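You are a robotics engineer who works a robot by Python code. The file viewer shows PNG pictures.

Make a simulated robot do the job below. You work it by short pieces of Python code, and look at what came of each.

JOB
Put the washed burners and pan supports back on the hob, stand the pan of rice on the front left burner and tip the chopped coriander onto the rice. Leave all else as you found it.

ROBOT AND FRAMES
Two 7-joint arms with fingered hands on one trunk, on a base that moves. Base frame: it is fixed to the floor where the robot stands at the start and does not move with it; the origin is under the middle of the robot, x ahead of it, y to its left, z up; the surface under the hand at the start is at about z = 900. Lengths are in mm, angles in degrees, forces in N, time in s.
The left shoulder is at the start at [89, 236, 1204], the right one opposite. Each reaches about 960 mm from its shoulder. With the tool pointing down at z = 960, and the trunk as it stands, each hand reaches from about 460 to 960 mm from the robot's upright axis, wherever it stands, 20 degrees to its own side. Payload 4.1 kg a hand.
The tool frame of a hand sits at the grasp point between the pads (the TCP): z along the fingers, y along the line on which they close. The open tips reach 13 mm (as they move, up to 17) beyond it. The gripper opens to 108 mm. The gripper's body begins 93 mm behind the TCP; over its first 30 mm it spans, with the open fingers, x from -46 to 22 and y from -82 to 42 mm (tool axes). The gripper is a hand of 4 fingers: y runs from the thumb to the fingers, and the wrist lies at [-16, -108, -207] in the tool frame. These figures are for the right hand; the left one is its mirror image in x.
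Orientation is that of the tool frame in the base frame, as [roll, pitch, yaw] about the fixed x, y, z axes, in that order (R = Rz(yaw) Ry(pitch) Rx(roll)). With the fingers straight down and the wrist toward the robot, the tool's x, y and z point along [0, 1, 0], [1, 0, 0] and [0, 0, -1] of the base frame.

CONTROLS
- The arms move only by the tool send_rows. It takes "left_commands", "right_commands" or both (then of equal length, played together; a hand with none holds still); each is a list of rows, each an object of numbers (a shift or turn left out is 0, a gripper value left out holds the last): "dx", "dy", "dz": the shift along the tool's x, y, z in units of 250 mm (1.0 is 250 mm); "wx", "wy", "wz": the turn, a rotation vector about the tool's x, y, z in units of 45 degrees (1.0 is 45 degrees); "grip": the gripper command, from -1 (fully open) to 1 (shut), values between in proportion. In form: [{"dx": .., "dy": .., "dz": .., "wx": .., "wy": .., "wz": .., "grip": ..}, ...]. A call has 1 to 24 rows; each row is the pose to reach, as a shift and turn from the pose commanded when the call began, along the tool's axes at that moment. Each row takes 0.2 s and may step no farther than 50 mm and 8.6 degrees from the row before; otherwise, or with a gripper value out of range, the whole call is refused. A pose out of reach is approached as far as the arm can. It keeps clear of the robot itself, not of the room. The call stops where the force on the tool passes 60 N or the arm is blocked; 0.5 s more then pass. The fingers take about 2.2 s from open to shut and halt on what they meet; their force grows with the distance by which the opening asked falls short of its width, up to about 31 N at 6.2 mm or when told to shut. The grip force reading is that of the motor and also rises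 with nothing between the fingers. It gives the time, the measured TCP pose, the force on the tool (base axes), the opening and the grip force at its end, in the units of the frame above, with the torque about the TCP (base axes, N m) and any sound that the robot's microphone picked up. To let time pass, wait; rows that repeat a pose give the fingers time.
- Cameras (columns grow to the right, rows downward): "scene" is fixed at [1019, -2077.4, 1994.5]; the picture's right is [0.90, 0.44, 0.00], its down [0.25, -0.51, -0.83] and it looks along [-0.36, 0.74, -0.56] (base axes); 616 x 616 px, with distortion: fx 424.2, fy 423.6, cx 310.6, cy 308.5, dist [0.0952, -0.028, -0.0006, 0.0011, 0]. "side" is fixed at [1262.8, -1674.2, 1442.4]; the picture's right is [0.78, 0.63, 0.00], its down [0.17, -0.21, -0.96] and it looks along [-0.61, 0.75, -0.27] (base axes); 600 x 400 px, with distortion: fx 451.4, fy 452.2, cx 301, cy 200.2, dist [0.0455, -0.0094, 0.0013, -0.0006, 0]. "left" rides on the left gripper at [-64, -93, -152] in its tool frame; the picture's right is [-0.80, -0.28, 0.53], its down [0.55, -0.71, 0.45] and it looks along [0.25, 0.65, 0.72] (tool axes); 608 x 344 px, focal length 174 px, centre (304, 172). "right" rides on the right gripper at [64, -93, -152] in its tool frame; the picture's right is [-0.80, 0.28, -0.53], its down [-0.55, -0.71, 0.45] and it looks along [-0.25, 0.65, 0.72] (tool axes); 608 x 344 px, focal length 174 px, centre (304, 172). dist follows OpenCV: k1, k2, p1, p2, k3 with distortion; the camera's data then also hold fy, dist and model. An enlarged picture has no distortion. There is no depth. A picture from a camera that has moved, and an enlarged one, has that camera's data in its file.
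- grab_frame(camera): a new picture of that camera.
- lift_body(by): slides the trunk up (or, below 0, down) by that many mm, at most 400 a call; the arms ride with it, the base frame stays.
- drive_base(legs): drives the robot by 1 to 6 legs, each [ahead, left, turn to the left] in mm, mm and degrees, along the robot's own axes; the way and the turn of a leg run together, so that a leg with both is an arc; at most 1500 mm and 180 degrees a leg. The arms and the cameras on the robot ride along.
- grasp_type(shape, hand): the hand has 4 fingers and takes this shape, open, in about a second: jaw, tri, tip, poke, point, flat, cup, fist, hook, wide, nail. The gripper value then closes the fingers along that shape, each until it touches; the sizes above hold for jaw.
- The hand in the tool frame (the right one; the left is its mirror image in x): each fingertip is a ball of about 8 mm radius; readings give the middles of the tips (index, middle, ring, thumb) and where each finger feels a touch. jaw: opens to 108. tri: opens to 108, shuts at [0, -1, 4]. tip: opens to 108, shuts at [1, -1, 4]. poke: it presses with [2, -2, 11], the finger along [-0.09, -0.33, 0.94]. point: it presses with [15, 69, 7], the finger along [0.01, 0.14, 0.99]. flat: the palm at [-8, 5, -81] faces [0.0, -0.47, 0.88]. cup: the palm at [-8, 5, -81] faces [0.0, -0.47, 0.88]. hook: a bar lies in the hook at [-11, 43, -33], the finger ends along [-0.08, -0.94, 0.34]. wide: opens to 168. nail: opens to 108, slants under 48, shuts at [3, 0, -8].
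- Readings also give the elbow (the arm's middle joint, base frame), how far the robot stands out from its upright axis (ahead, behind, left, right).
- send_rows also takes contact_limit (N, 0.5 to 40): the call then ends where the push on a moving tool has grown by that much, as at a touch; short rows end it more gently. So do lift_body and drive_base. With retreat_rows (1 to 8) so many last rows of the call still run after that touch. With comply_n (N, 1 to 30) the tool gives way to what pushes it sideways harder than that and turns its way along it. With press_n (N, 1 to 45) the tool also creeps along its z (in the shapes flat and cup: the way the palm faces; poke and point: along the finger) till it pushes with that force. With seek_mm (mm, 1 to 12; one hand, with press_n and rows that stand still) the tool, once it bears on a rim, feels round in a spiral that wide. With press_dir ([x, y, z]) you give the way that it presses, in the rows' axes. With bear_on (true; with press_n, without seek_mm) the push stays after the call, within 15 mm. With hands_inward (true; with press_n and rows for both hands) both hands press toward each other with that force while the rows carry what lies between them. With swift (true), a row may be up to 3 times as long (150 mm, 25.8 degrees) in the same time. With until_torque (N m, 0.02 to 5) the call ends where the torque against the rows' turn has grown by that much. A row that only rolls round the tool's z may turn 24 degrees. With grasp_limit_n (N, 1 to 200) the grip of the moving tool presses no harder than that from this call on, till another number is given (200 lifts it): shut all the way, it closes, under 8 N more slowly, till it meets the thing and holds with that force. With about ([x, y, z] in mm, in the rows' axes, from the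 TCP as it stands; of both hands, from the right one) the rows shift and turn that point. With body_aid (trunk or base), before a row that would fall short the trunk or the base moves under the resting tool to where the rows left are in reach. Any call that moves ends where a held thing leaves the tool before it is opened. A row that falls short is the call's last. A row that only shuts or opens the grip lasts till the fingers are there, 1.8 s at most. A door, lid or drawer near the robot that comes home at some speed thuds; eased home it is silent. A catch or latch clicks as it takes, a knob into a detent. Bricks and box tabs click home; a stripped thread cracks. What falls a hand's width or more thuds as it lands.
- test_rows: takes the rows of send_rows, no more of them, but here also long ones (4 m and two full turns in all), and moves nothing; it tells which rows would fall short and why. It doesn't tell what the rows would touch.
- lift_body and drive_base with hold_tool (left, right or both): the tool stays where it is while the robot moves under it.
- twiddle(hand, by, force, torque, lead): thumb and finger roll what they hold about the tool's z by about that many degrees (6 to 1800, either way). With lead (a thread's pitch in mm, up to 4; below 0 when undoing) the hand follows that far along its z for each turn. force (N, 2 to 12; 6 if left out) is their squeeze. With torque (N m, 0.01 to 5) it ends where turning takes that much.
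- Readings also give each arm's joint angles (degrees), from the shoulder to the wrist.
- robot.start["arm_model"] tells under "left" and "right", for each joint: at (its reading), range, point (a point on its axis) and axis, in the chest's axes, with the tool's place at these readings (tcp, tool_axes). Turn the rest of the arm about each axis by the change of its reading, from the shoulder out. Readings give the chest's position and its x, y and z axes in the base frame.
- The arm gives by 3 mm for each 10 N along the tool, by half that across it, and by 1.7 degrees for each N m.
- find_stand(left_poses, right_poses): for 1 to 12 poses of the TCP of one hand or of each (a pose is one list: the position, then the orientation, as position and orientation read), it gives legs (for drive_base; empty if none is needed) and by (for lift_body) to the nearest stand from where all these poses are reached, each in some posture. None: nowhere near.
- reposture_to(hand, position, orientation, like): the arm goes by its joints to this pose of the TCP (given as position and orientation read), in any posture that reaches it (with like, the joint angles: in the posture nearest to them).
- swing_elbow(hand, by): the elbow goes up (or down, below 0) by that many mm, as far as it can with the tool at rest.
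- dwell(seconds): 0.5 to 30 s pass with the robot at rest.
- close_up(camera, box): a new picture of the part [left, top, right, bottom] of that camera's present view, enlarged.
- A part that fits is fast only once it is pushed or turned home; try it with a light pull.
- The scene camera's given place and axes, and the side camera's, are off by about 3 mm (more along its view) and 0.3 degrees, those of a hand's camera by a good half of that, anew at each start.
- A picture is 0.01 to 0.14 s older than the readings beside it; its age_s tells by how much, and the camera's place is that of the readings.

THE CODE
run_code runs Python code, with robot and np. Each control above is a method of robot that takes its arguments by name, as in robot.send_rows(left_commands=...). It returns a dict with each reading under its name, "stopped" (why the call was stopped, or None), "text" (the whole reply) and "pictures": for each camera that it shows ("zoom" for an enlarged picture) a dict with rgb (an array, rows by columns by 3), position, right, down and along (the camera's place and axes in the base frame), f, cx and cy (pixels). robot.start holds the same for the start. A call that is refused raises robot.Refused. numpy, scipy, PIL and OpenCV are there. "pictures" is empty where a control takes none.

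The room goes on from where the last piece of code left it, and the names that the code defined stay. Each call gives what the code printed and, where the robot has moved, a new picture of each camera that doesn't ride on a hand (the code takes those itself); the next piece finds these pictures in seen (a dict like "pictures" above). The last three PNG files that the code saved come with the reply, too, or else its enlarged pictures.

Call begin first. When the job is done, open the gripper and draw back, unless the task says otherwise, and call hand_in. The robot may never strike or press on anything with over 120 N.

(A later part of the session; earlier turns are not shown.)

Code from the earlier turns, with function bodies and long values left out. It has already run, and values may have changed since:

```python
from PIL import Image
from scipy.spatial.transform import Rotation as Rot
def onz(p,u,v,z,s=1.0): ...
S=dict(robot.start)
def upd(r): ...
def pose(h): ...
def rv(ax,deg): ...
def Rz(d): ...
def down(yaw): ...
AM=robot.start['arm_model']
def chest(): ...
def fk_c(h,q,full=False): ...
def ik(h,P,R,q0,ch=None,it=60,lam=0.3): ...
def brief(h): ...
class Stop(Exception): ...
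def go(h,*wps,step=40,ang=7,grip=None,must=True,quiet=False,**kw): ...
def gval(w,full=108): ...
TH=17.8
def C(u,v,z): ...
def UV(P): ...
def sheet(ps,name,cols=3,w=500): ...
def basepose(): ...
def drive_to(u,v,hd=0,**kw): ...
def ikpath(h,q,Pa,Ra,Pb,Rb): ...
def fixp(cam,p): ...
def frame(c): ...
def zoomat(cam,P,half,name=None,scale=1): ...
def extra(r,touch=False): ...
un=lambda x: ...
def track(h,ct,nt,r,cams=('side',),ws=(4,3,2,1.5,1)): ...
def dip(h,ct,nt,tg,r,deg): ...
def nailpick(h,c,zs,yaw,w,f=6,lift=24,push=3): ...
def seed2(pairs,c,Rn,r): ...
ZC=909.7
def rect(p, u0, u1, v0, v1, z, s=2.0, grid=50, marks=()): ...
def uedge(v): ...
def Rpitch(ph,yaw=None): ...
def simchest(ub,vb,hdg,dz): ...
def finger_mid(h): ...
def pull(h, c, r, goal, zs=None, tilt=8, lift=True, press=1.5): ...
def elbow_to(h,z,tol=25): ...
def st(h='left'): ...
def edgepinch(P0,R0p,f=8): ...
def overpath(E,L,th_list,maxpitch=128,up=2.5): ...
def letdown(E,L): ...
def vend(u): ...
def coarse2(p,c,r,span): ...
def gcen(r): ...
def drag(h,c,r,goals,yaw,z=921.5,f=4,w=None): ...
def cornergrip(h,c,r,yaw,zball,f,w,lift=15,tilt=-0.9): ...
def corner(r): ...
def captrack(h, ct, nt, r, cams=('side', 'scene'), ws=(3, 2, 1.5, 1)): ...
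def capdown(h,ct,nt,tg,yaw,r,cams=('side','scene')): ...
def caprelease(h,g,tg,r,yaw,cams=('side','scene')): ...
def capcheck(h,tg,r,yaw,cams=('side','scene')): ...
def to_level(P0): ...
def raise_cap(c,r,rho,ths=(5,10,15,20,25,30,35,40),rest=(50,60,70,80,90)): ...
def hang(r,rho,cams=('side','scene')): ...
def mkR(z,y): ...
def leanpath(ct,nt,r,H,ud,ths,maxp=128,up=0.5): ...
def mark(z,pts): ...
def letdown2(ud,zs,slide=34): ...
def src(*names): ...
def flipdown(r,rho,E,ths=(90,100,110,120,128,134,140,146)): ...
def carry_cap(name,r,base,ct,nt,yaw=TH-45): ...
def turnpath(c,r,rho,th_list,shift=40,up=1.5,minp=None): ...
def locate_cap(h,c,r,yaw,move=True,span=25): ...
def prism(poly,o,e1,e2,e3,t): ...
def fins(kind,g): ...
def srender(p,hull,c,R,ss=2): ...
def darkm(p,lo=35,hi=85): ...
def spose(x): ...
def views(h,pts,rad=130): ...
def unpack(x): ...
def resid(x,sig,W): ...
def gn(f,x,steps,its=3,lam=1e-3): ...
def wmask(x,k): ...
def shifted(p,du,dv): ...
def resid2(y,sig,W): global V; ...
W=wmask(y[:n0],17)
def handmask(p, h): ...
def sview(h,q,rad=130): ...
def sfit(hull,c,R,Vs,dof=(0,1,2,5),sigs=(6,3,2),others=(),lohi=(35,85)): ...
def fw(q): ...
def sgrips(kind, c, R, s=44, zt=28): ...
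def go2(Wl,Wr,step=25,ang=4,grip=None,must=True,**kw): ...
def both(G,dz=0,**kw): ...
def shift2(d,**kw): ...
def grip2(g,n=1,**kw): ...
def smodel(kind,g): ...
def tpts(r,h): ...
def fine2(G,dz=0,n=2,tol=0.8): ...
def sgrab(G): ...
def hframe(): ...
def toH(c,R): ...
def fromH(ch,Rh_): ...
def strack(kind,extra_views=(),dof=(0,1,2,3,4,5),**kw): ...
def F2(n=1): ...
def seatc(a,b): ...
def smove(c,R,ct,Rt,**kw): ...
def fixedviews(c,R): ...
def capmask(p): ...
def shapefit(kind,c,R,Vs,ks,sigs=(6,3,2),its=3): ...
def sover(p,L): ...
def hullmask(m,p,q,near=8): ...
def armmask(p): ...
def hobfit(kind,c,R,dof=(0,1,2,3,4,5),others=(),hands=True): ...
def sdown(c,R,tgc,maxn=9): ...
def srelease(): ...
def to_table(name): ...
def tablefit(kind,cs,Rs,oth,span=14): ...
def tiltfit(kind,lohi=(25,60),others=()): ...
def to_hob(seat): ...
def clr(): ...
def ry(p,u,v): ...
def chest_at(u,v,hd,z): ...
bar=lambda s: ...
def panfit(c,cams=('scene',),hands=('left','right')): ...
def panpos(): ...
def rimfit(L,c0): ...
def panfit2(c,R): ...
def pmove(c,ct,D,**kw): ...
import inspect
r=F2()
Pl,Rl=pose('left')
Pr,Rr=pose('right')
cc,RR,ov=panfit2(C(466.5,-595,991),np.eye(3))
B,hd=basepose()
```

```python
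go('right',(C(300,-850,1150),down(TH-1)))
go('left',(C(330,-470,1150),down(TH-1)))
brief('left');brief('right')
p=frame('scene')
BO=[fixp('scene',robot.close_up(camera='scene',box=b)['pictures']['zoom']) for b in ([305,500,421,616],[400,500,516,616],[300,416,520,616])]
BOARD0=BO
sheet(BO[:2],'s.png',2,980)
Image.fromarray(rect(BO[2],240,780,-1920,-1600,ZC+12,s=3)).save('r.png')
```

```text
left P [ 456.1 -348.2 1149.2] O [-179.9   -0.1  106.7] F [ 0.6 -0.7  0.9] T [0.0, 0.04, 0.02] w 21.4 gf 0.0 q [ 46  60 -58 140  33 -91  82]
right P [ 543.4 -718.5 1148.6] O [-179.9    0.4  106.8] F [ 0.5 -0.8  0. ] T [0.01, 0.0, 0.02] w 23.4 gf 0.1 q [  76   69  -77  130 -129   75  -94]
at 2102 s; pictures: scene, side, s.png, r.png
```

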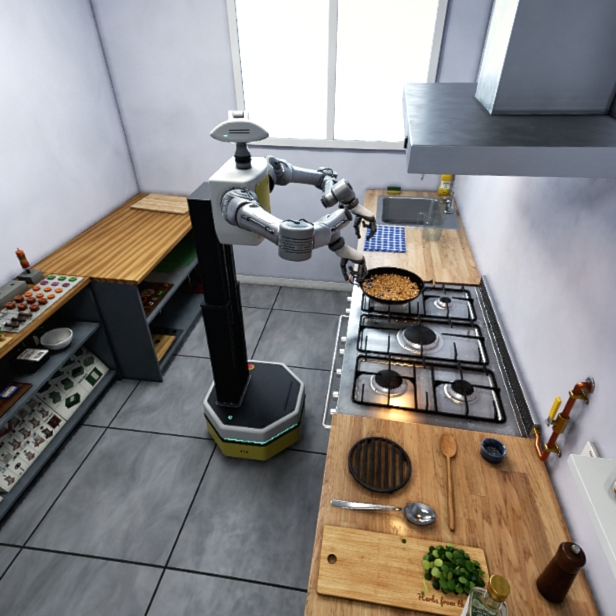

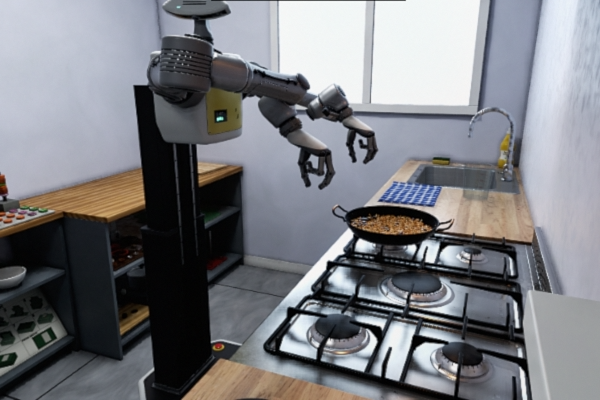

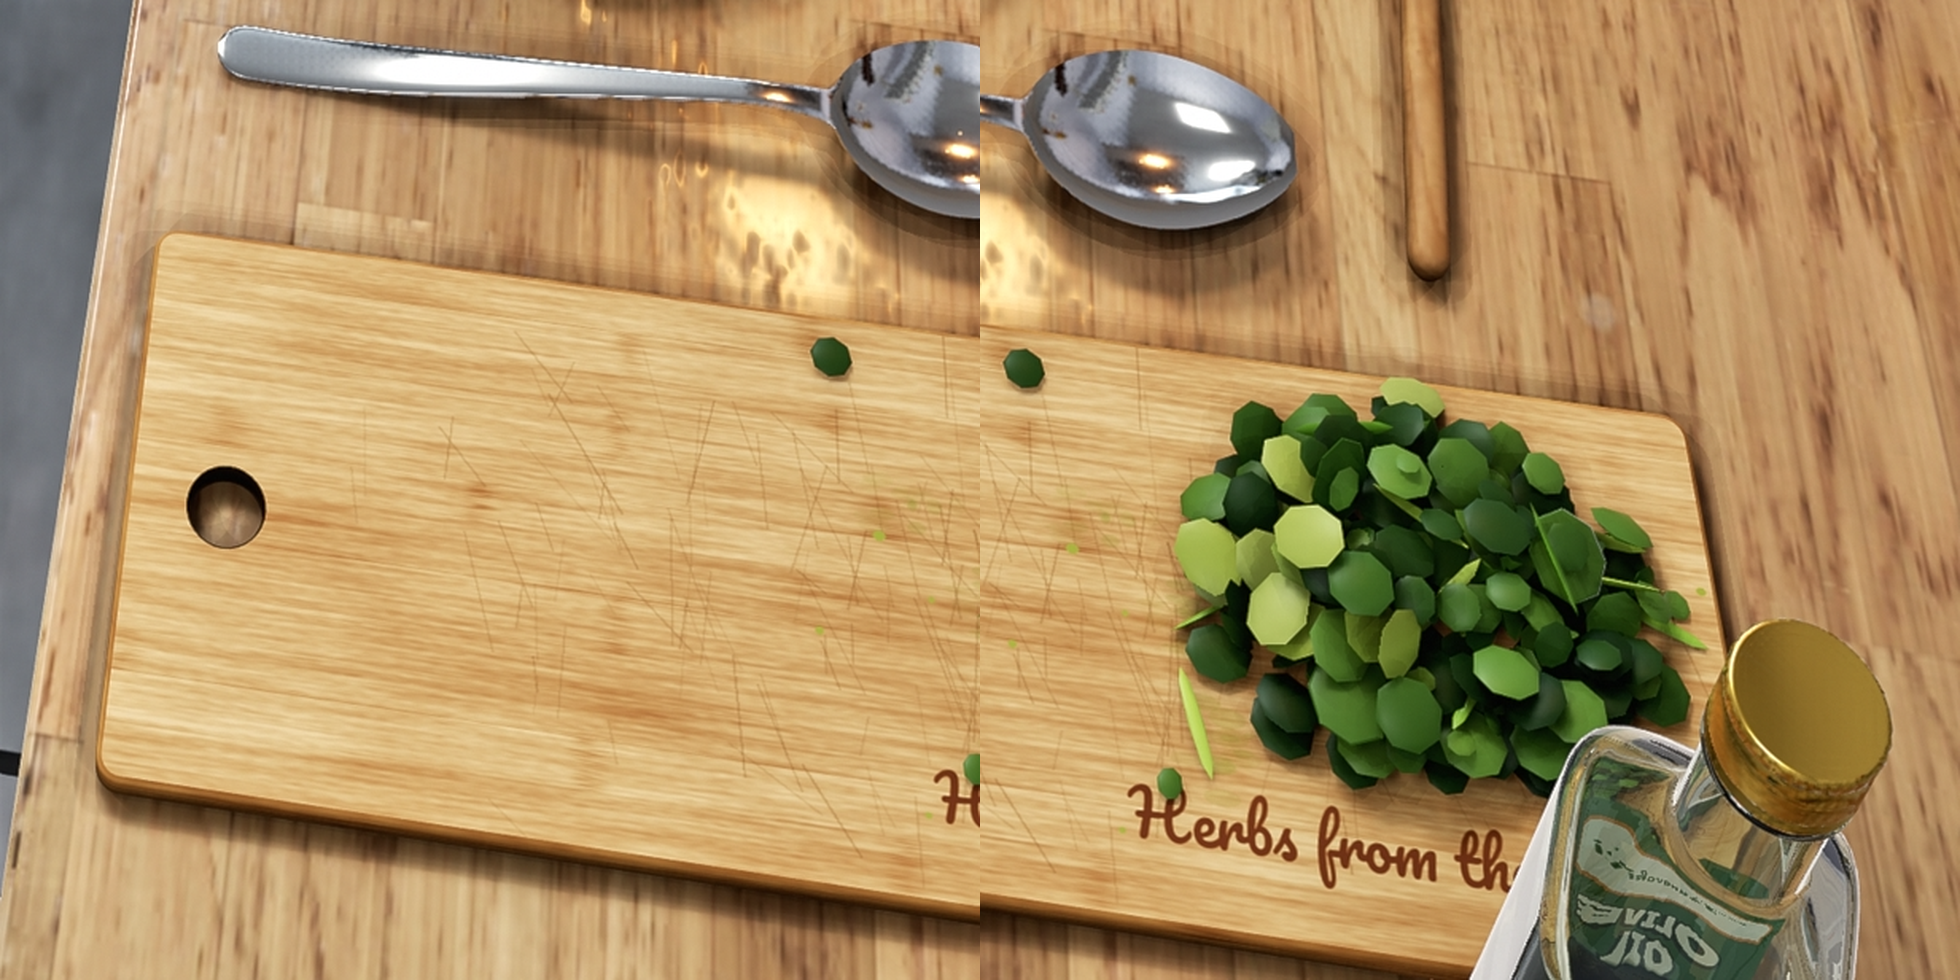

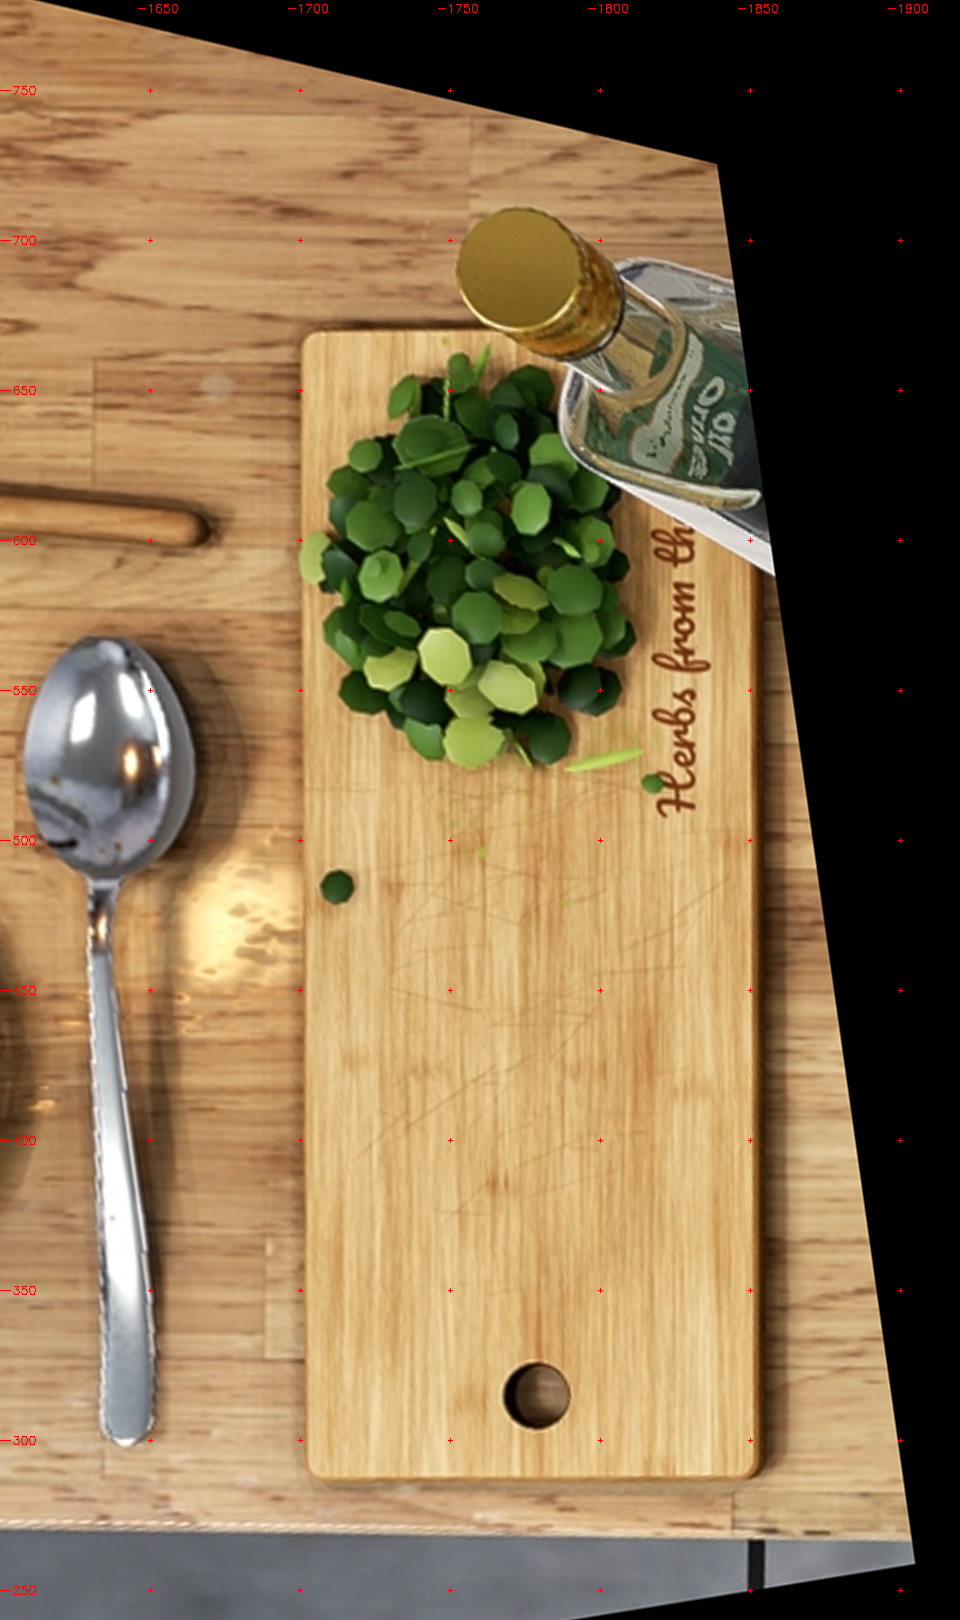

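```python
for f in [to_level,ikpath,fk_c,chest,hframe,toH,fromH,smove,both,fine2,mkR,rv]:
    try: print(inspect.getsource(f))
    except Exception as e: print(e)
print([ (h,AM[h]['range']) for h in('left','right')])
p=frame('scene')
for px in [(100,410),(0,545),(160,380),(90,290)]: print(px,UV(onz(p,*px,0)),UV(onz(p,*px,900)))
print({k:S[k] for k in S if 'stand' in k or 'trunk' in k or 'out' in k})
print(robot.dwell(seconds=0.5)['text'])
```

```text
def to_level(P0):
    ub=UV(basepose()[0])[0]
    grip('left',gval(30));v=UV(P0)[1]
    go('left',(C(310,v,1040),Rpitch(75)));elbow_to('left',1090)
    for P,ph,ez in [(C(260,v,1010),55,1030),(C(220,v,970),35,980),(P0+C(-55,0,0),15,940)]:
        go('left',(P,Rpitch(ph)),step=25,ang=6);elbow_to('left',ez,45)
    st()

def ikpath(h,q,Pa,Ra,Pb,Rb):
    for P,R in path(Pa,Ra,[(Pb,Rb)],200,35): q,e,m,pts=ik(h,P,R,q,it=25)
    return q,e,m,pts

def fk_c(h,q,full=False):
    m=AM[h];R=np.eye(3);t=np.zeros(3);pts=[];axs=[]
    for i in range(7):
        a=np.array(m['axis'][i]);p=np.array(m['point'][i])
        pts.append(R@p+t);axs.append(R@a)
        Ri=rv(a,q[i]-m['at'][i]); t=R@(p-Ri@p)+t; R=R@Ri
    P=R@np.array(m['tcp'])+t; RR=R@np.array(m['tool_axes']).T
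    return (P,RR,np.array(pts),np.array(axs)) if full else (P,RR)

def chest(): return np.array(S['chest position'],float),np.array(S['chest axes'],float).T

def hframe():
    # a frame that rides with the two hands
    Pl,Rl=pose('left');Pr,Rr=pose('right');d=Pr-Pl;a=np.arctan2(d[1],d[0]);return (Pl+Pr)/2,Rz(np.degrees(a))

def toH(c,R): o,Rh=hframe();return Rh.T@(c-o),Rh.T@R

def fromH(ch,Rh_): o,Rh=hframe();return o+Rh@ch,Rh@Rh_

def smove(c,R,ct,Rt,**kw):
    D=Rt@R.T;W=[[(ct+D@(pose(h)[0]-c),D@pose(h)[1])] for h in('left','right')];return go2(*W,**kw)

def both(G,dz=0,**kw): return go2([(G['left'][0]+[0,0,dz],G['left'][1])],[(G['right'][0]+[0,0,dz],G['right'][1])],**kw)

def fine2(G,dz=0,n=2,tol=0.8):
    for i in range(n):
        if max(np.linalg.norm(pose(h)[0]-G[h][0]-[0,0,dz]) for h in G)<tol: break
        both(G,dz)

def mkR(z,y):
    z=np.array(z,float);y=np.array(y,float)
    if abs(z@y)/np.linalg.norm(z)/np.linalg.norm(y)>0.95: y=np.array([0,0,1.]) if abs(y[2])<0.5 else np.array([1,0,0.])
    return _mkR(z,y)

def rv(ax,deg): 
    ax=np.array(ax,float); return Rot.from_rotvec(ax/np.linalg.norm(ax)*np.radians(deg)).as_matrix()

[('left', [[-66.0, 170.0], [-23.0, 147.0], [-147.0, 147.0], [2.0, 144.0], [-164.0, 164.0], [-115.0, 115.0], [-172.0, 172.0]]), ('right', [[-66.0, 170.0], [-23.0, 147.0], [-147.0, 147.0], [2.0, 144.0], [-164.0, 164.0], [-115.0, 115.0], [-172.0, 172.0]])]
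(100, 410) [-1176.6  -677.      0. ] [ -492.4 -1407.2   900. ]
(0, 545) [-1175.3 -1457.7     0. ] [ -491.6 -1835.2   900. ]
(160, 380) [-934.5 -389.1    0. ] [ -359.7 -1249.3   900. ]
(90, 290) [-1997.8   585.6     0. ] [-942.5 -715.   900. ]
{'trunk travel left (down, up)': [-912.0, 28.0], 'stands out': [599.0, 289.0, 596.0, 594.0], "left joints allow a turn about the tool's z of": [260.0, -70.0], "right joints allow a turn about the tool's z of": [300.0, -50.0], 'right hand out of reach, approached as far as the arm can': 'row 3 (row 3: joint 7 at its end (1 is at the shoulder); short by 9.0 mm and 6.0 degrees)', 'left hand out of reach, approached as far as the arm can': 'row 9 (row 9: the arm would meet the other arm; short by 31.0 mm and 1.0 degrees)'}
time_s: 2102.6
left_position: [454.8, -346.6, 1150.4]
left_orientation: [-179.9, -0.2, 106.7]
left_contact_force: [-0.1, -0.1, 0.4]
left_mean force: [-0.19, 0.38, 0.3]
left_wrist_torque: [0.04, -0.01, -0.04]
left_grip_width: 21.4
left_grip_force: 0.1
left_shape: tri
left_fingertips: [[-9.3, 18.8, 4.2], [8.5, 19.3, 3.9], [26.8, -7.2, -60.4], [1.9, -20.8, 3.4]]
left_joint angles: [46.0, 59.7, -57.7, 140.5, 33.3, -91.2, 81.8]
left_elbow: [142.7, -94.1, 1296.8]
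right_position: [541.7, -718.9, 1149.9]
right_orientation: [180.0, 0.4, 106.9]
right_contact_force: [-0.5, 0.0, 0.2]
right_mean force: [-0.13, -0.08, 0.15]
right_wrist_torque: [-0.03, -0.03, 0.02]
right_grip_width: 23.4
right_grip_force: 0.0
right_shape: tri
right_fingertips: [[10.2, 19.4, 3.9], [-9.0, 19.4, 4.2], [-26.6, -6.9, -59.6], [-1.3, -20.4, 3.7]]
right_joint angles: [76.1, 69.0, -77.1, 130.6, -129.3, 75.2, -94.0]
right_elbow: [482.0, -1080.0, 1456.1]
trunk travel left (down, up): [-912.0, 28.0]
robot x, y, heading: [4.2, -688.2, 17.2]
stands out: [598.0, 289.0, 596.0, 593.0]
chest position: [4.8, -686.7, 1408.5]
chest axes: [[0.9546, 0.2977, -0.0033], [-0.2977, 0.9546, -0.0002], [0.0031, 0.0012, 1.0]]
at 2103 s; pictures: scene, side
```

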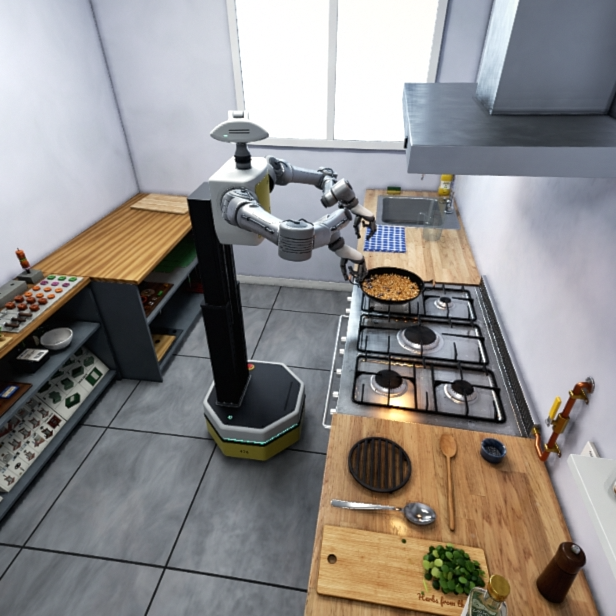

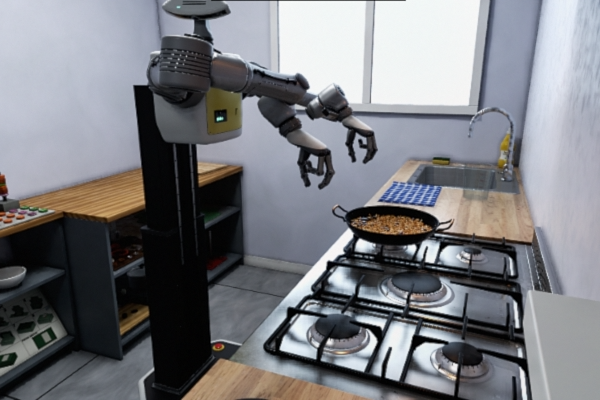

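```python
TB=TH-0.5
def Rb(tilt=0,yaw=None,roll=0): return Rz(TB if yaw is None else yaw)@rv([0,1,0],tilt)@rv([1,0,0],roll)
def hands(c,R,aL,aR,xl=-62,xr=55):
    return {'left':(c+R@[xl,52,0],R@Rpitch(90,-aL)),'right':(c+R@[xr,-55,0],R@Rpitch(90,aR))}
def pourpose(t,ue=440,ze=1000,v=-615):
    R=Rb(t);return C(ue,v,ze)-R@[190,0,0],R
rng=np.random.default_rng(0)
def branches(h,P,R,ch,n=30):
    out=[];rg=np.array(AM[h]['range'])
    for k in range(n):
        q0=np.array([50,40,-40,100,0,0,0.])+rng.normal(size=7)*[25,20,30,15,90,60,90]
        q,e,m,pts=ik(h,P,R,q0,ch,it=70,lam=0.5)
        if e<2 and not any(np.abs(q-o[0]).max()<35 for o in out): out.append((q,m,pts))
    return sorted(out,key=lambda o:-o[1])
for a in (30,45,60):
  for zt in (1250,1400):
    ch=chest_at(-400,-1775,0,zt);G=hands(C(190,-1775,ZC+6),Rb(),a,a)
    for h in G:
        for q,m,pts in branches(h,*G[h],ch,10)[:3]: print(a,zt,h,np.round(q),round(m),'elbow',np.round(UV(pts[3])),'wrist',np.round(UV(pts[5])))
sheet([frame('left'),frame('right')],'s.png',2,950)
```

```text
30 1250 left [ 55.  48. -79. 130.  27. -70.  70.] 14 elbow [  -23. -1319.  1127.] wrist [   43. -1654.  1123.]
30 1250 right [  87.   45.  -99.   92. -117.   36. -125.] 47 elbow [   46. -2158.  1296.] wrist [  158. -1898.  1123.]
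30 1250 right [ 55.  42. -67. 110.  37. -64.  53.] 34 elbow [   -8. -2196.  1112.] wrist [  158. -1898.  1123.]
30 1250 right [  32.    6.   -4.   97. -160.   90.  169.] 3 elbow [  -92. -2032.   943.] wrist [  158. -1898.  1123.]
30 1400 left [ 20.  27. -54. 111.  11. -68.  36.] 33 elbow [ -171. -1394.  1078.] wrist [   43. -1654.  1123.]
30 1400 left [  60.   42.  -87.  103. -150.   49. -114.] 14 elbow [    5. -1361.  1281.] wrist [   44. -1654.  1123.]
30 1400 right [ 42.  32. -68.  93.  25. -53.  47.] 51 elbow [  -53. -2161.  1166.] wrist [  158. -1898.  1123.]
30 1400 right [  73.   36.  -99.   79. -132.   30. -121.] 32 elbow [   47. -2131.  1334.] wrist [  158. -1898.  1123.]
30 1400 right [  23.    4.   -5.   83. -162.   69.  162.] 2 elbow [ -147. -2024.  1060.] wrist [  158. -1898.  1123.]
45 1250 left [  85.   51.  -98.  112. -126.   37. -126.] 32 elbow [   27. -1352.  1297.] wrist [   64. -1634.  1123.]
45 1250 left [ 54.  50. -75. 128.  35. -60.  51.] 16 elbow [  -33. -1307.  1130.] wrist [   64. -1634.  1123.]
45 1250 left [  22.    9.   -8.  114. -149.   98.  163.] 9 elbow [ -151. -1489.   911.] wrist [   64. -1634.  1123.]
45 1250 right [ 50.  40. -58. 108.  47. -62.  29.] 36 elbow [  -20. -2194.  1088.] wrist [  179. -1918.  1123.]
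45 1250 right [  86.   46. -102.   87.  -97.   26. -159.] 13 elbow [   41. -2170.  1290.] wrist [  179. -1918.  1123.]
45 1250 right [  35.   15.  -10.   91. -143.   85.  162.] 10 elbow [  -69. -2080.   968.] wrist [  179. -1918.  1123.]
45 1400 left [ 35.  39. -71. 111.  23. -52.  39.] 33 elbow [  -99. -1337.  1158.] wrist [   64. -1634.  1123.]
45 1400 left [  10.    8.  -11.  100. -152.   75.  151.] 12 elbow [ -226. -1494.  1032.] wrist [   64. -1634.  1123.]
45 1400 right [ 36.  29. -55.  91.  37. -53.  16.] 52 elbow [  -74. -2147.  1138.] wrist [  179. -1918.  1123.]
45 1400 right [  87.   29. -126.   73. -118.    5. -125.] 21 elbow [   72. -2068.  1400.] wrist [  178. -1918.  1123.]
45 1400 right [  28.   14.  -16.   76. -143.   65.  153.] 19 elbow [ -112. -2079.  1086.] wrist [  179. -1918.  1123.]
60 1250 left [ 104.   44. -124.  107. -120.   10. -130.] 23 elbow [   41. -1423.  1386.] wrist [   89. -1620.  1123.]
60 1250 left [ 55.  51. -73. 126.  48. -53.  31.] 18 elbow [  -33. -1301.  1139.] wrist [   89. -1620.  1123.]
60 1250 left [  27.   20.  -16.  107. -132.   90.  158.] 14 elbow [ -116. -1428.   945.] wrist [   89. -1620.  1123.]
60 1250 right [ 54.  42. -60. 105.  62. -57.   9.] 39 elbow [  -11. -2200.  1110.] wrist [  204. -1932.  1123.]
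60 1250 right [  92.   45. -121.   86.  -41.   12.  141.] 26 elbow [   46. -2153.  1316.] wrist [  204. -1932.  1123.]
60 1400 left [ 38.  41. -71. 110.  37. -46.  19.] 34 elbow [  -85. -1331.  1176.] wrist [   89. -1620.  1123.]
60 1400 left [  79.   39. -112.   94. -132.   14. -136.] 32 elbow [   49. -1404.  1373.] wrist [   89. -1620.  1123.]
60 1400 left [  17.   18.  -20.   93. -136.   72.  144.] 28 elbow [ -182. -1437.  1057.] wrist [   89. -1620.  1123.]
60 1400 right [ 49.  36. -72.  90.  57. -39.   5.] 54 elbow [  -23. -2173.  1214.] wrist [  204. -1932.  1123.]
60 1400 right [  92.   22. -137.   70. -134.  -11. -109.] 10 elbow [   77. -2018.  1419.] wrist [  203. -1932.  1123.]
at 2103 s; pictures: s.png
```

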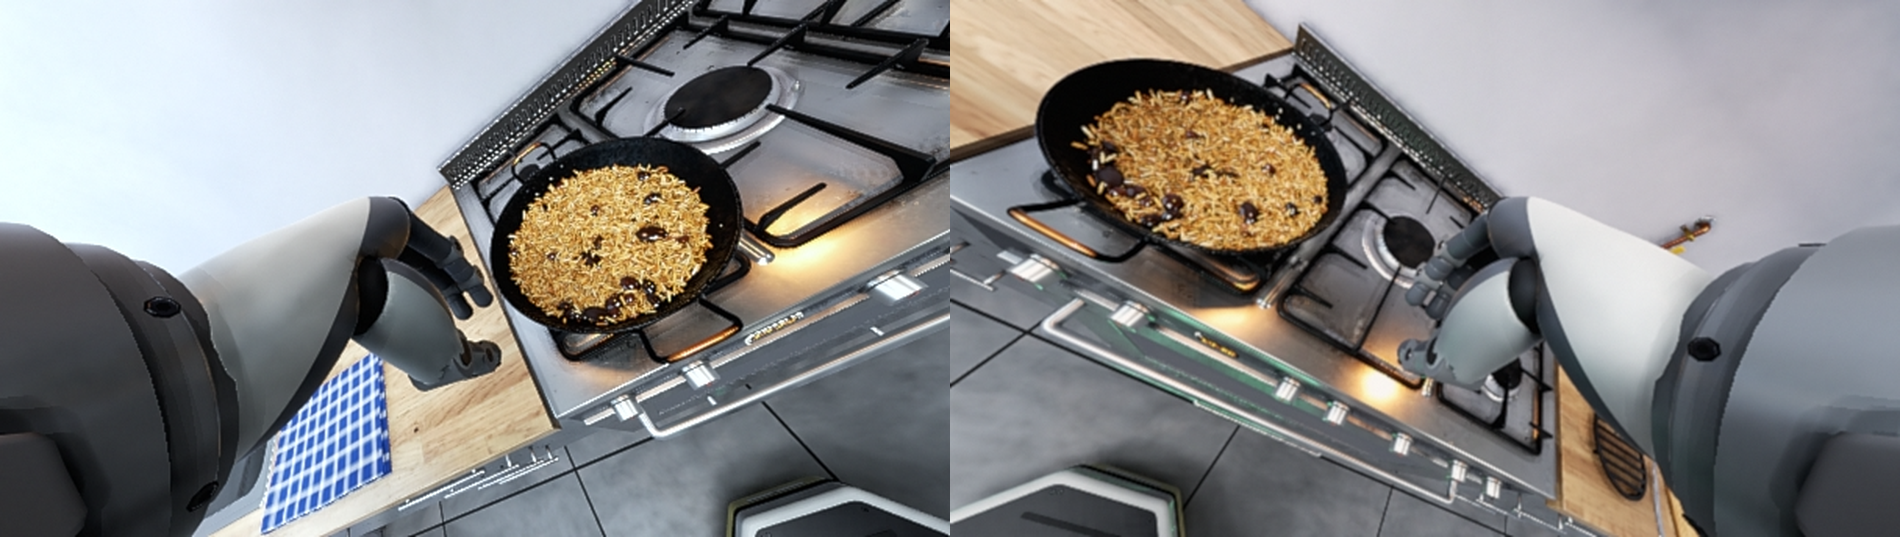

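```python
def hands(c,R,aL,aR,xl=-62,xr=55):
    return {'left':(c+R@[xl,52,0],R@Rpitch(0,-aL)),'right':(c+R@[xr,-55,0],R@Rpitch(0,aR))}
print(Rpitch(0,0))
for a in (30,45,60):
  for zt in (1250,1400):
    ch=chest_at(-420,-1775,0,zt);G=hands(C(190,-1775,ZC+6),Rb(),a,a)
    for h in G:
        for q,m,pts in branches(h,*G[h],ch,10)[:3]:
            # follow into the pour
            ms=[];qq=q
            for t,ze in[(0,1100),(15,1070),(30,1035),(45,1005),(60,995)]:
                ch2=chest_at(-330,-615,0,1400);Gp=hands(*pourpose(t,ze=ze),a,a)
                qq,e,mm,pp=ik(h,*Gp[h],qq,ch2,it=50);ms.append(round(mm) if e<2 else -1)
            print(a,zt,h,np.round(q),round(m),'elbow',np.round(UV(pts[3])),'wrist',np.round(UV(pts[5])),ms,np.round(qq),np.round(UV(pp[3])))
```

```text
[[0. 0. 1.]
 [1. 0. 0.]
 [0. 1. 0.]]
30 1250 left [ -3.  15. -39.  97.  20.  42. -12.] 38 elbow [ -340. -1455.   875.] wrist [  -42. -1603.   807.] [36, 22, 19, 18, 20] [ 29.  28. -36. 124.   5. -62.  64.] [ -43. -232. 1112.]
30 1250 right [ 13.  12. -36.  79.  24.  45.  -8.] 35 elbow [ -234. -2073.   888.] wrist [   72. -1946.   807.] [39, 32, 23, 31, 38] [ 23.  19. -32. 106.   2. -45.  56.] [ -73. -952. 1076.]
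30 1250 right [  43.   32.  -85.   63. -101.  -79.  165.] 7 elbow [  -73. -2160.  1016.] wrist [   72. -1946.   808.] [14, 19, 32, 43, 39] [ 30.  31. -45. 105.  -5. -42.  78.] [  -41. -1015.  1123.]
30 1400 left [ 10.  14. -57.  61.  34.  73. -15.] 37 elbow [ -261. -1469.  1032.] wrist [  -42. -1603.   808.] [34, 19, 19, 18, 20] [ 29.  28. -36. 124.   5. -62.  64.] [ -43. -232. 1112.]
30 1400 left [   3.  -15.   27.   64.  126.  -80. -139.] 8 elbow [ -303. -1622.  1029.] wrist [  -42. -1603.   808.] [12, 14, 7, 4, -1] [ 116.   43. -129.  126.  163.   61.  -13.] [  89. -288. 1605.]
30 1400 right [ 32.   4. -77.  24.  62.  88.  -5.] 22 elbow [ -134. -1990.  1078.] wrist [   72. -1946.   807.] [46, 33, 28, 13, -1] [  91.   45. -112.  109.  163.   53.  -28.] [ 116. -995. 1462.]
30 1400 right [  31.   -9.   63.   28.  102.  -91. -149.] 14 elbow [ -138. -1962.  1079.] wrist [   72. -1947.   807.] [11, 23, 28, 13, -1] [  91.   45. -112.  109.  163.   53.  -28.] [ 116. -995. 1462.]
45 1250 left [ 12.  33. -57.  96.  38.  52. -12.] 48 elbow [ -248. -1354.   926.] wrist [   -5. -1563.   807.] [37, 22, 17, 18, 22] [ 23.  27. -29. 122.  18. -47.  60.] [ -74. -228. 1094.]
45 1250 left [  44.   41.  -97.   78. -108.  -83.  168.] 4 elbow [  -81. -1341.  1042.] wrist [   -5. -1564.   808.] [10, 10, 14, 26, 24] [ 31.  43. -44. 120.   4. -37.  88.] [ -45. -152. 1166.]
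45 1250 left [  16.   35.  -46.   83. -150.  -56. -171.] 1 elbow [ -217. -1343.   944.] wrist [   -5. -1563.   807.] [2, 8, 16, 18, 23] [  32.   42.  -25.  112. -141.   36. -124.] [ -37. -148. 1177.]
45 1250 right [ 18.  16. -37.  70.  13.  52.  14.] 39 elbow [ -199. -2093.   904.] wrist [  108. -1987.   807.] [42, 42, 41, 40, 40] [ 21.  21. -28. 104.  21. -32.  48.] [ -84. -966. 1075.]
45 1250 right [  15.   -8.   19.   78.  121.  -64. -112.] 15 elbow [ -225. -1967.   889.] wrist [  108. -1987.   808.] [16, 23, 35, 34, 39] [ 20.  17. -23. 105.  25. -35.  39.] [ -91. -941. 1064.]
45 1400 left [ 12.  13. -50.  50.  17.  77.   6.] 36 elbow [ -242. -1477.  1035.] wrist [   -5. -1563.   807.] [42, 27, 21, 20, 22] [ 24.  30. -32. 122.  15. -45.  65.] [ -68. -210. 1107.]
45 1400 left [   8.   -9.   25.   59.  123.  -86. -129.] 14 elbow [ -268. -1583.  1028.] wrist [   -5. -1563.   808.] [17, 20, 16, 18, 22] [ 23.  26. -28. 122.  18. -47.  58.] [ -75. -233. 1091.]
45 1400 left [  30.   21.  -78.   37. -130.  -90. -171.] 1 elbow [ -142. -1443.  1086.] wrist [   -5. -1563.   807.] [2, 8, 16, 18, 23] [  32.   42.  -25.  112. -141.   36. -124.] [ -37. -148. 1177.]
60 1250 left [  9.  23. -41.  81.   2.  57.  28.] 46 elbow [ -258. -1405.   900.] wrist [   41. -1534.   807.] [49, 37, 29, 26, 27] [ 24.  37. -35. 117.  23. -23.  71.] [ -74. -172. 1127.]
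60 1250 left [  32.   41.  -66.   74. -142.  -69. -163.] 9 elbow [ -135. -1327.  1002.] wrist [   41. -1534.   807.] [9, 16, 24, 34, 41] [  37.   52.  -41.  102. -123.    8. -125.] [ -29. -113. 1227.]
60 1250 right [ 27.  21. -46.  59.  13.  65.  28.] 44 elbow [ -146. -2112.   936.] wrist [  153. -2017.   807.] [47, 50, 51, 49, 47] [ 26.  33. -40.  97.  31.  -8.  60.] [  -62. -1028.  1116.]
60 1250 right [  22.   -3.   22.   68.  120.  -77. -104.] 20 elbow [ -174. -1993.   906.] wrist [  153. -2017.   808.] [20, 23, 29, 42, 43] [ 21.  20. -21. 101.  56. -26.  23.] [ -87. -965. 1073.]
60 1250 right [  48.   32.  -83.   46. -127.  -82. -154.] 18 elbow [  -46. -2147.  1041.] wrist [  154. -2017.   807.] [13, 18, 24, 32, 44] [  52.   50.  -74.   80. -110.  -20. -128.] [   32. -1083.  1272.]
60 1400 left [ 23.  16. -67.  39.  25.  88.  15.] 27 elbow [ -181. -1471.  1059.] wrist [   40. -1534.   808.] [46, 32, 25, 24, 26] [ 21.  30. -27. 118.  34. -30.  55.] [ -87. -207. 1098.]
60 1400 left [  16.   -3.   24.   47.  120.  -96. -123.] 19 elbow [ -211. -1547.  1040.] wrist [   41. -1534.   808.] [21, 26, 20, 20, 25] [ 19.  22. -20. 119.  41. -38.  43.] [ -96. -249. 1074.]
at 2103 s; pictures: none, as the robot has not moved
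```

```python
drive_to(-470,-700,0)
aL,aR=45,50
def hands(c,R,xl=-58,xr=50):
    return {'left':(c+R@[xl,54,0],R@Rpitch(0,-aL)),'right':(c+R@[xr,-58,0],R@Rpitch(0,aR))}
B,hd=basepose();bu,bv=UV(B)[:2]
Pr=C(bu+560,bv-230,1130);Rr=Rpitch(0,TB+20)
q,e,m,pts=ik('right',Pr,Rr,[15,20,-40,85,15,45,15]);print(q,e,m)
r=upd(robot.reposture_to(hand='right',position=list(map(float,Pr)),orientation=list(map(float,Rot.from_matrix(Rr).as_euler('xyz',degrees=True))),like=list(map(float,q))));extra(r);print(r['stopped']);brief('right')
Pl=C(bu+560,bv+230,1130);Rl=Rpitch(0,TB-20)
q,e,m,pts=ik('left',Pl,Rl,[15,20,-40,85,15,45,15]);print(q,e,m)
r=upd(robot.reposture_to(hand='left',position=list(map(float,Pl)),orientation=list(map(float,Rot.from_matrix(Rl).as_euler('xyz',degrees=True))),like=list(map(float,q))));extra(r);print(r['stopped']);brief('left')
print(S['stands out'],S['chest position'])
sheet([frame('left'),frame('right')],'s.png',2,950)
```

```text
base [-476.2 -694.9] -0.4
[ -9.1  18.7 -18.8 106.3  14.8  35.5   0. ] 0.008631226922725915 37.70292582653569
Traceback (most recent call last):
  File "code206", line 8, in <module>
    r=upd(robot.reposture_to(hand='right',position=list(map(float,Pr)),orientation=list(map(float,Rot.from_matrix(Rr).as_euler('xyz',degrees=True))),like=list(map(float,q))));extra(r);print(r['stopped']);brief('right')
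          ~~~~~~~~~~~~~~~~~~^^^^^^^^^^^^^^^^^^^^^^^^^^^^^^^^^^^^^^^^^^^^^^^^^^^^^^^^^^^^^^^^^^^^^^^^^^^^^^^^^^^^^^^^^^^^^^^^^^^^^^^^^^^^^^^^^^^^^^^^^^^^^^^^^^^^^^^^^^^^^^^^^
Refused: it found no way there; nothing moved
at 2105 s; pictures: scene, side
```

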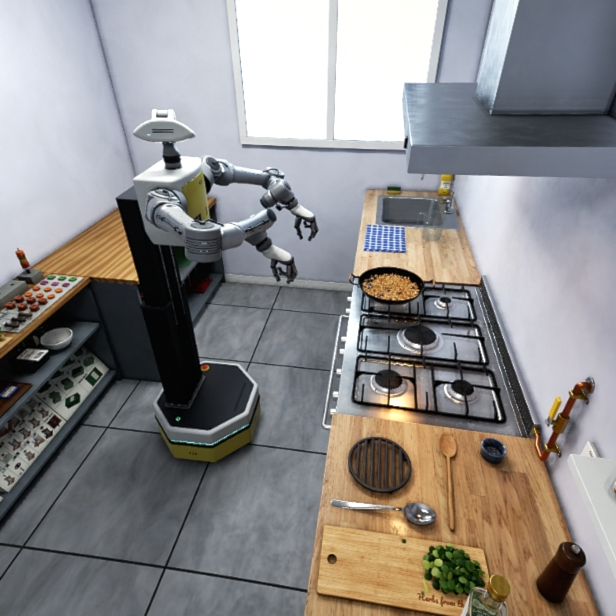

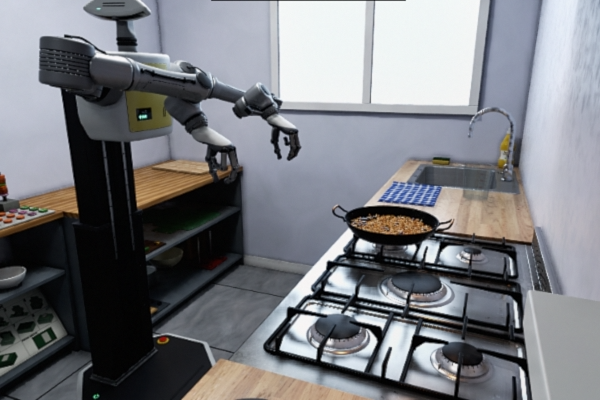

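```python
def fk(h,q):
    cp,cR=chest();P,R,pts,ax=fk_c(h,q,True);return cp+cR@P,cR@R,pts@cR.T+cp
def repost(h,q):
    P,R,_=fk(h,q)
    r=upd(robot.reposture_to(hand=h,position=list(map(float,P)),orientation=list(map(float,Rot.from_matrix(R).as_euler('xyz',degrees=True))),like=list(map(float,q))));extra(r)
    if r['stopped']: raise Stop(r['stopped'])
    print(h,np.round(S[h+'_joint angles']),np.round(UV(pose(h)[0])))
q0=np.array(S['right_joint angles']);q1=np.array([0,20,-20,100,14,35,0.])
for t in np.linspace(0,1,9):
    q=q0+(q1-q0)*t;P,R,pts=fk('right',q);print(np.round(q),np.round(UV(P)),np.round(UV(pts[3])),np.round(UV(pts[5])))
print(UV(pose('left')[0]))
```

```text
[  76.   69.  -77.  130. -129.   75.  -94.] [  28. -892. 1152.] [ -133. -1220.  1455.] [ -81. -905. 1359.]
[  67.   63.  -70.  127. -111.   70.  -82.] [ -43. -809. 1128.] [ -120. -1208.  1397.] [ -77. -882. 1348.]
[ 57.  57. -63. 123. -93.  65. -70.] [ -98. -731. 1152.] [ -120. -1195.  1333.] [ -66. -868. 1340.]
[ 48.  51. -56. 119. -76.  60. -59.] [-116. -675. 1209.] [ -134. -1181.  1269.] [ -47. -866. 1327.]
[ 38.  44. -49. 115. -58.  55. -47.] [ -89. -654. 1273.] [ -163. -1163.  1208.] [ -24. -877. 1304.]
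[ 29.  38. -41. 111. -40.  50. -35.] [ -26. -673. 1314.] [ -203. -1143.  1152.] [  -2. -901. 1264.]
[ 19.  32. -34. 108. -22.  45. -24.] [  51. -730. 1309.] [ -255. -1119.  1105.] [   8. -935. 1204.]
[ 10.  26. -27. 104.  -4.  40. -12.] [ 115. -813. 1251.] [ -314. -1091.  1069.] [  -3. -972. 1126.]
[  0.  20. -20. 100.  14.  35.   0.] [ 139. -907. 1146.] [ -378. -1058.  1046.] [  -43. -1006.  1037.]
[  63.7 -512.3 1149.9]
at 2105 s; pictures: none, as the robot has not moved
```

```python
q0=np.array(S['left_joint angles']);q1=np.array([0,20,-20,100,14,35,0.])
for t in np.linspace(0,1,5):
    q=q0+(q1-q0)*t;P,R,pts=fk('left',q);print(np.round(q),np.round(UV(P)),np.round(UV(pts[3])),np.round(UV(pts[5])))
for t in (0.33,0.66,1): repost('left',q0+(q1-q0)*t)
q0=np.array(S['right_joint angles'])
W=[[60,62,-60,122,-110,45,-80],[45,50,-45,115,-70,35,-55],[22,35,-32,108,-25,35,-25],q1]
for q in W:
    P,R,pts=fk('right',np.array(q,float));print(np.round(q),np.round(UV(P)),np.round(UV(pts[3])),np.round(UV(pts[5])))
for q in W: repost('right',np.array(q,float))
print(S['stands out'],S['chest position'])
sheet([frame('left'),frame('right')],'s.png',2,950)
```

```text
[ 46.  60. -58. 140.  33. -91.  82.] [  59. -511. 1153.] [-159. -176. 1298.] [ -50. -494. 1359.]
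[ 34.  50. -48. 130.  28. -60.  61.] [  99. -612. 1144.] [-183. -205. 1215.] [ -13. -487. 1306.]
[ 23.  40. -39. 120.  24. -28.  41.] [ 141. -644. 1164.] [-230. -242. 1140.] [   9. -465. 1235.]
[ 12.  30. -29. 110.  19.   3.  20.] [ 167. -598. 1173.] [-296. -286. 1082.] [   5. -432. 1144.]
[  0.  20. -20. 100.  14.  35.   0.] [ 142. -497. 1146.] [-374. -338. 1045.] [ -39. -396. 1037.]
left [ 30.  46. -44. 128.  27. -51.  54.] [ 113. -632. 1149.]
left [ 37.  58. -53. 120. 132.  20. -59.] [ 167. -623. 1174.]
Traceback (most recent call last):
  File "code208", line 4, in <module>
    for t in (0.33,0.66,1): repost('left',q0+(q1-q0)*t)
                            ~~~~~~^^^^^^^^^^^^^^^^^^^^^
  File "code207", line 5, in repost
    r=upd(robot.reposture_to(hand=h,position=list(map(float,P)),orientation=list(map(float,Rot.from_matrix(R).as_euler('xyz',degrees=True))),like=list(map(float,q))));extra(r)
          ~~~~~~~~~~~~~~~~~~^^^^^^^^^^^^^^^^^^^^^^^^^^^^^^^^^^^^^^^^^^^^^^^^^^^^^^^^^^^^^^^^^^^^^^^^^^^^^^^^^^^^^^^^^^^^^^^^^^^^^^^^^^^^^^^^^^^^^^^^^^^^^^^^^^^^^^^^^
Refused: it found no way there; nothing moved
at 2110 s; pictures: scene, side
```

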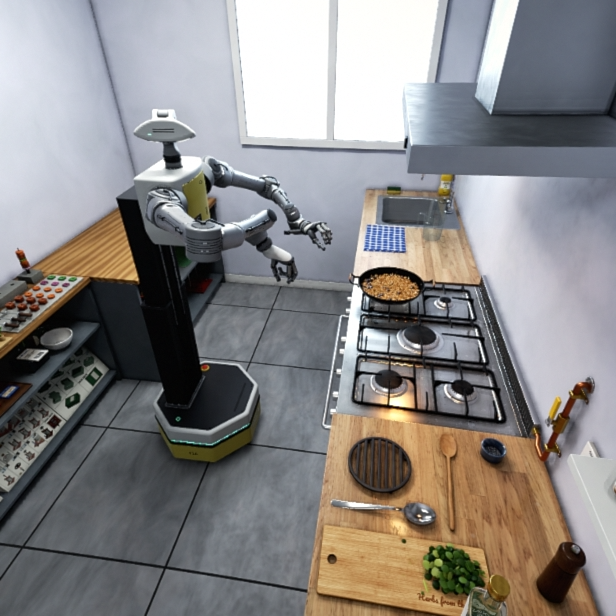

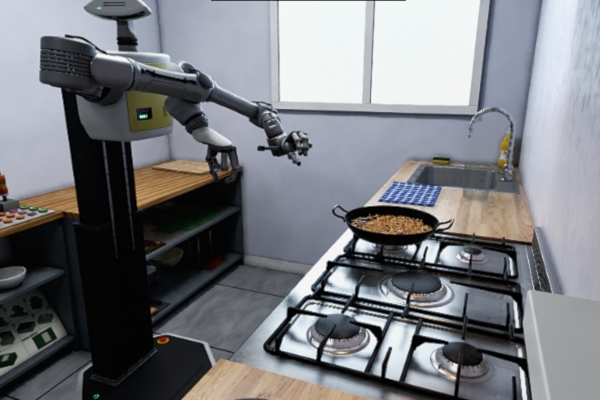

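```python
B,hd=basepose();bu,bv=UV(B)[:2]
go('left',(C(bu+620,bv+200,1130),Rpitch(0,TB-25)),step=25,ang=6);brief('left');print(UV(np.array(S['left_elbow'])))
q0=np.array(S['right_joint angles'])
W=[[60,62,-60,122,-110,45,-80],[45,50,-45,115,-70,35,-55],[28,40,-38,108,-25,35,-25]]
for q in W:
    P,R,pts=fk('right',np.array(q,float));print(np.round(q),np.round(UV(P)),np.round(UV(pts[3])),np.round(UV(pts[5])))
```

```text
left P [ 285.8 -427.7 1130.1] O [89.8 -0.4 82.2] F [-0.7  0.  -0.5] T [-0.01, -0.04, 0.03] w 21.4 gf 0.0 q [  9  43 -44 106  58  50 -27]
[-317.  -215.4 1124.2]
[  60   62  -60  122 -110   45  -80] [  12. -720. 1208.] [ -129. -1214.  1368.] [ -46. -892. 1356.]
[ 45  50 -45 115 -70  35 -55] [  16. -661. 1343.] [ -140. -1182.  1260.] [ -11. -893. 1361.]
[ 28  40 -38 108 -25  35 -25] [  93. -724. 1328.] [ -205. -1153.  1157.] [  32. -940. 1261.]
at 2111 s; pictures: scene, side
```

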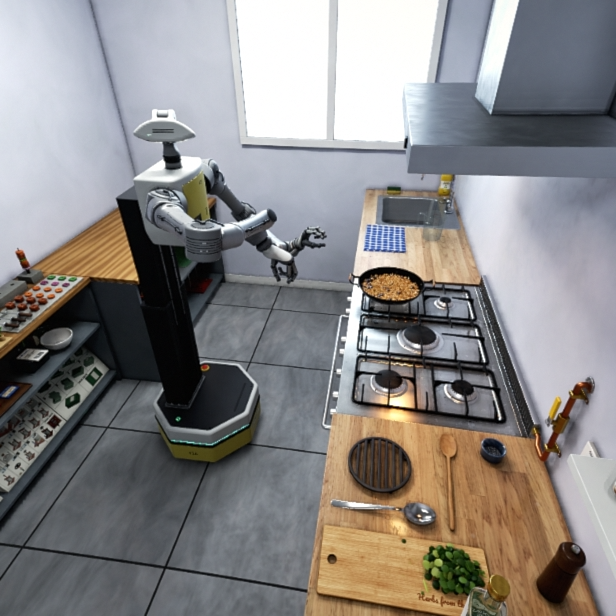

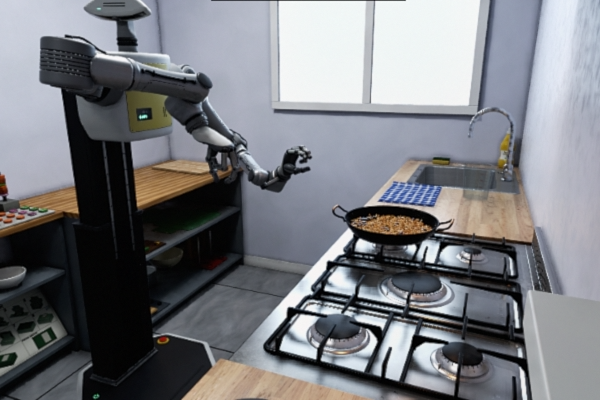

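```python
for q in W:
    try: repost('right',np.array(q,float))
    except robot.Refused as e:
        print('ref',e);P,R,_=fk('right',np.array(q,float));go('right',(P,R),step=25,ang=6);brief('right')
go('right',(C(bu+620,bv-200,1130),Rpitch(0,TB+25)),step=25,ang=6);brief('right');print(UV(np.array(S['right_elbow'])))
print(S['stands out'],S['chest position'])
```

```text
right [  59.   62.  -59.  122. -111.   46.  -80.] [  13. -722. 1208.]
right [ 58.  60. -67. 119. -47.  18. -74.] [  17. -663. 1346.]
ref it found no way there; nothing moved
right P [ 309.6 -662.2 1329.4] O [-7.8 64.6 54.8] F [-0.3  0.4 -0.8] T [0.02, 0.0, 0.04] w 23.4 gf 0.1 q [ 34  50 -50 115   0  29 -48]
right P [ 411.9 -807.5 1130.4] O [ 89.7   0.1 132.6] F [-0.4  0.3  0. ] T [0.01, -0.02, 0.02] w 23.4 gf 0.0 q [  6  36 -37 104  49  44 -22]
[ -340.4 -1145.5  1089.9]
[640.0, 289.0, 567.0, 529.0] [-234.6, -807.2, 1408.5]
at 2122 s; pictures: scene, side
```

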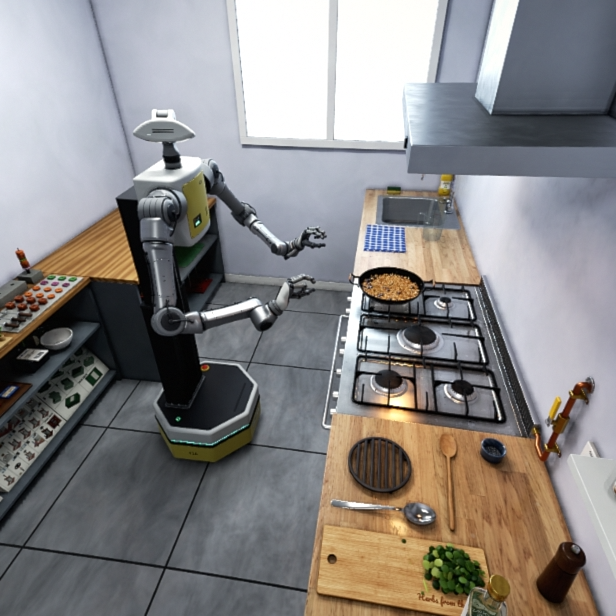

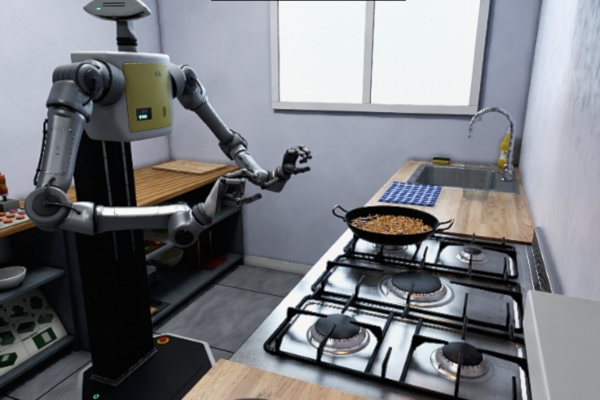

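```python
for t,ze in[(0,1100),(15,1070),(30,1035),(45,1005),(60,995),(30,1035),(0,1100)]:
    G=hands(*pourpose(t,ue=bu+810,ze=ze,v=bv));both(G,step=25,ang=4)
    print(t,[ (np.round(S[h+'_joint angles']).astype(int).tolist(),round(np.linalg.norm(pose(h)[0]-G[h][0]),1),np.round(UV(np.array(S[h+'_elbow'])))) for h in G],S['chest position'][2])
go('left',(C(bu+620,bv+200,1150),Rpitch(15,TB-60)),step=25,ang=6)
sheet([frame('left'),frame('right')],'s.png',1,1400)
```

```text
0 [([17, 38, -61, 102, 48, 52, -18], np.float64(1.6), array([-276., -254., 1108.])), ([29, 30, -59, 79, 42, 56, 0], np.float64(2.4), array([ -200., -1094.,  1120.]))] 1407.7
15 [([10, 39, -46, 118, 68, 26, -28], np.float64(2.1), array([-309., -243., 1107.])), ([24, 33, -52, 92, 51, 35, 0], np.float64(2.9), array([ -225., -1114.,  1115.]))] 1408.5
30 [([19, 46, -40, 125, 128, 23, -64], np.float64(2.1), array([-261., -207., 1154.])), ([21, 30, -40, 99, 62, 12, -3], np.float64(1.7), array([ -242., -1100.,  1099.]))] 1408.3
45 [([38, 56, -51, 122, 159, 30, -66], np.float64(1.3), array([-174., -184., 1252.])), ([17, 12, -17, 100, 53, -21, 1], np.float64(1.6), array([ -262., -1002.,  1056.]))] 1409.8
60 [([83, 60, -95, 116, 164, 38, -28], np.float64(2.4), array([ -78., -227., 1461.])), ([24, 11, -15, 97, 41, -36, 22], np.float64(1.5), array([-220., -992., 1077.]))] 1409.3
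30 [([58, 58, -94, 127, 116, 63, -35], np.float64(2.6), array([-116., -200., 1327.])), ([19, 28, -38, 99, 56, 10, 0], np.float64(1.9), array([ -248., -1088.,  1092.]))] 1410.0
0 [([45, 46, -99, 105, 75, 80, -34], np.float64(2.0), array([-141., -239., 1223.])), ([28, 30, -58, 79, 40, 55, 2], np.float64(3.1), array([ -202., -1092.,  1117.]))] 1407.9
at 2138 s; pictures: scene, side, s.png
```

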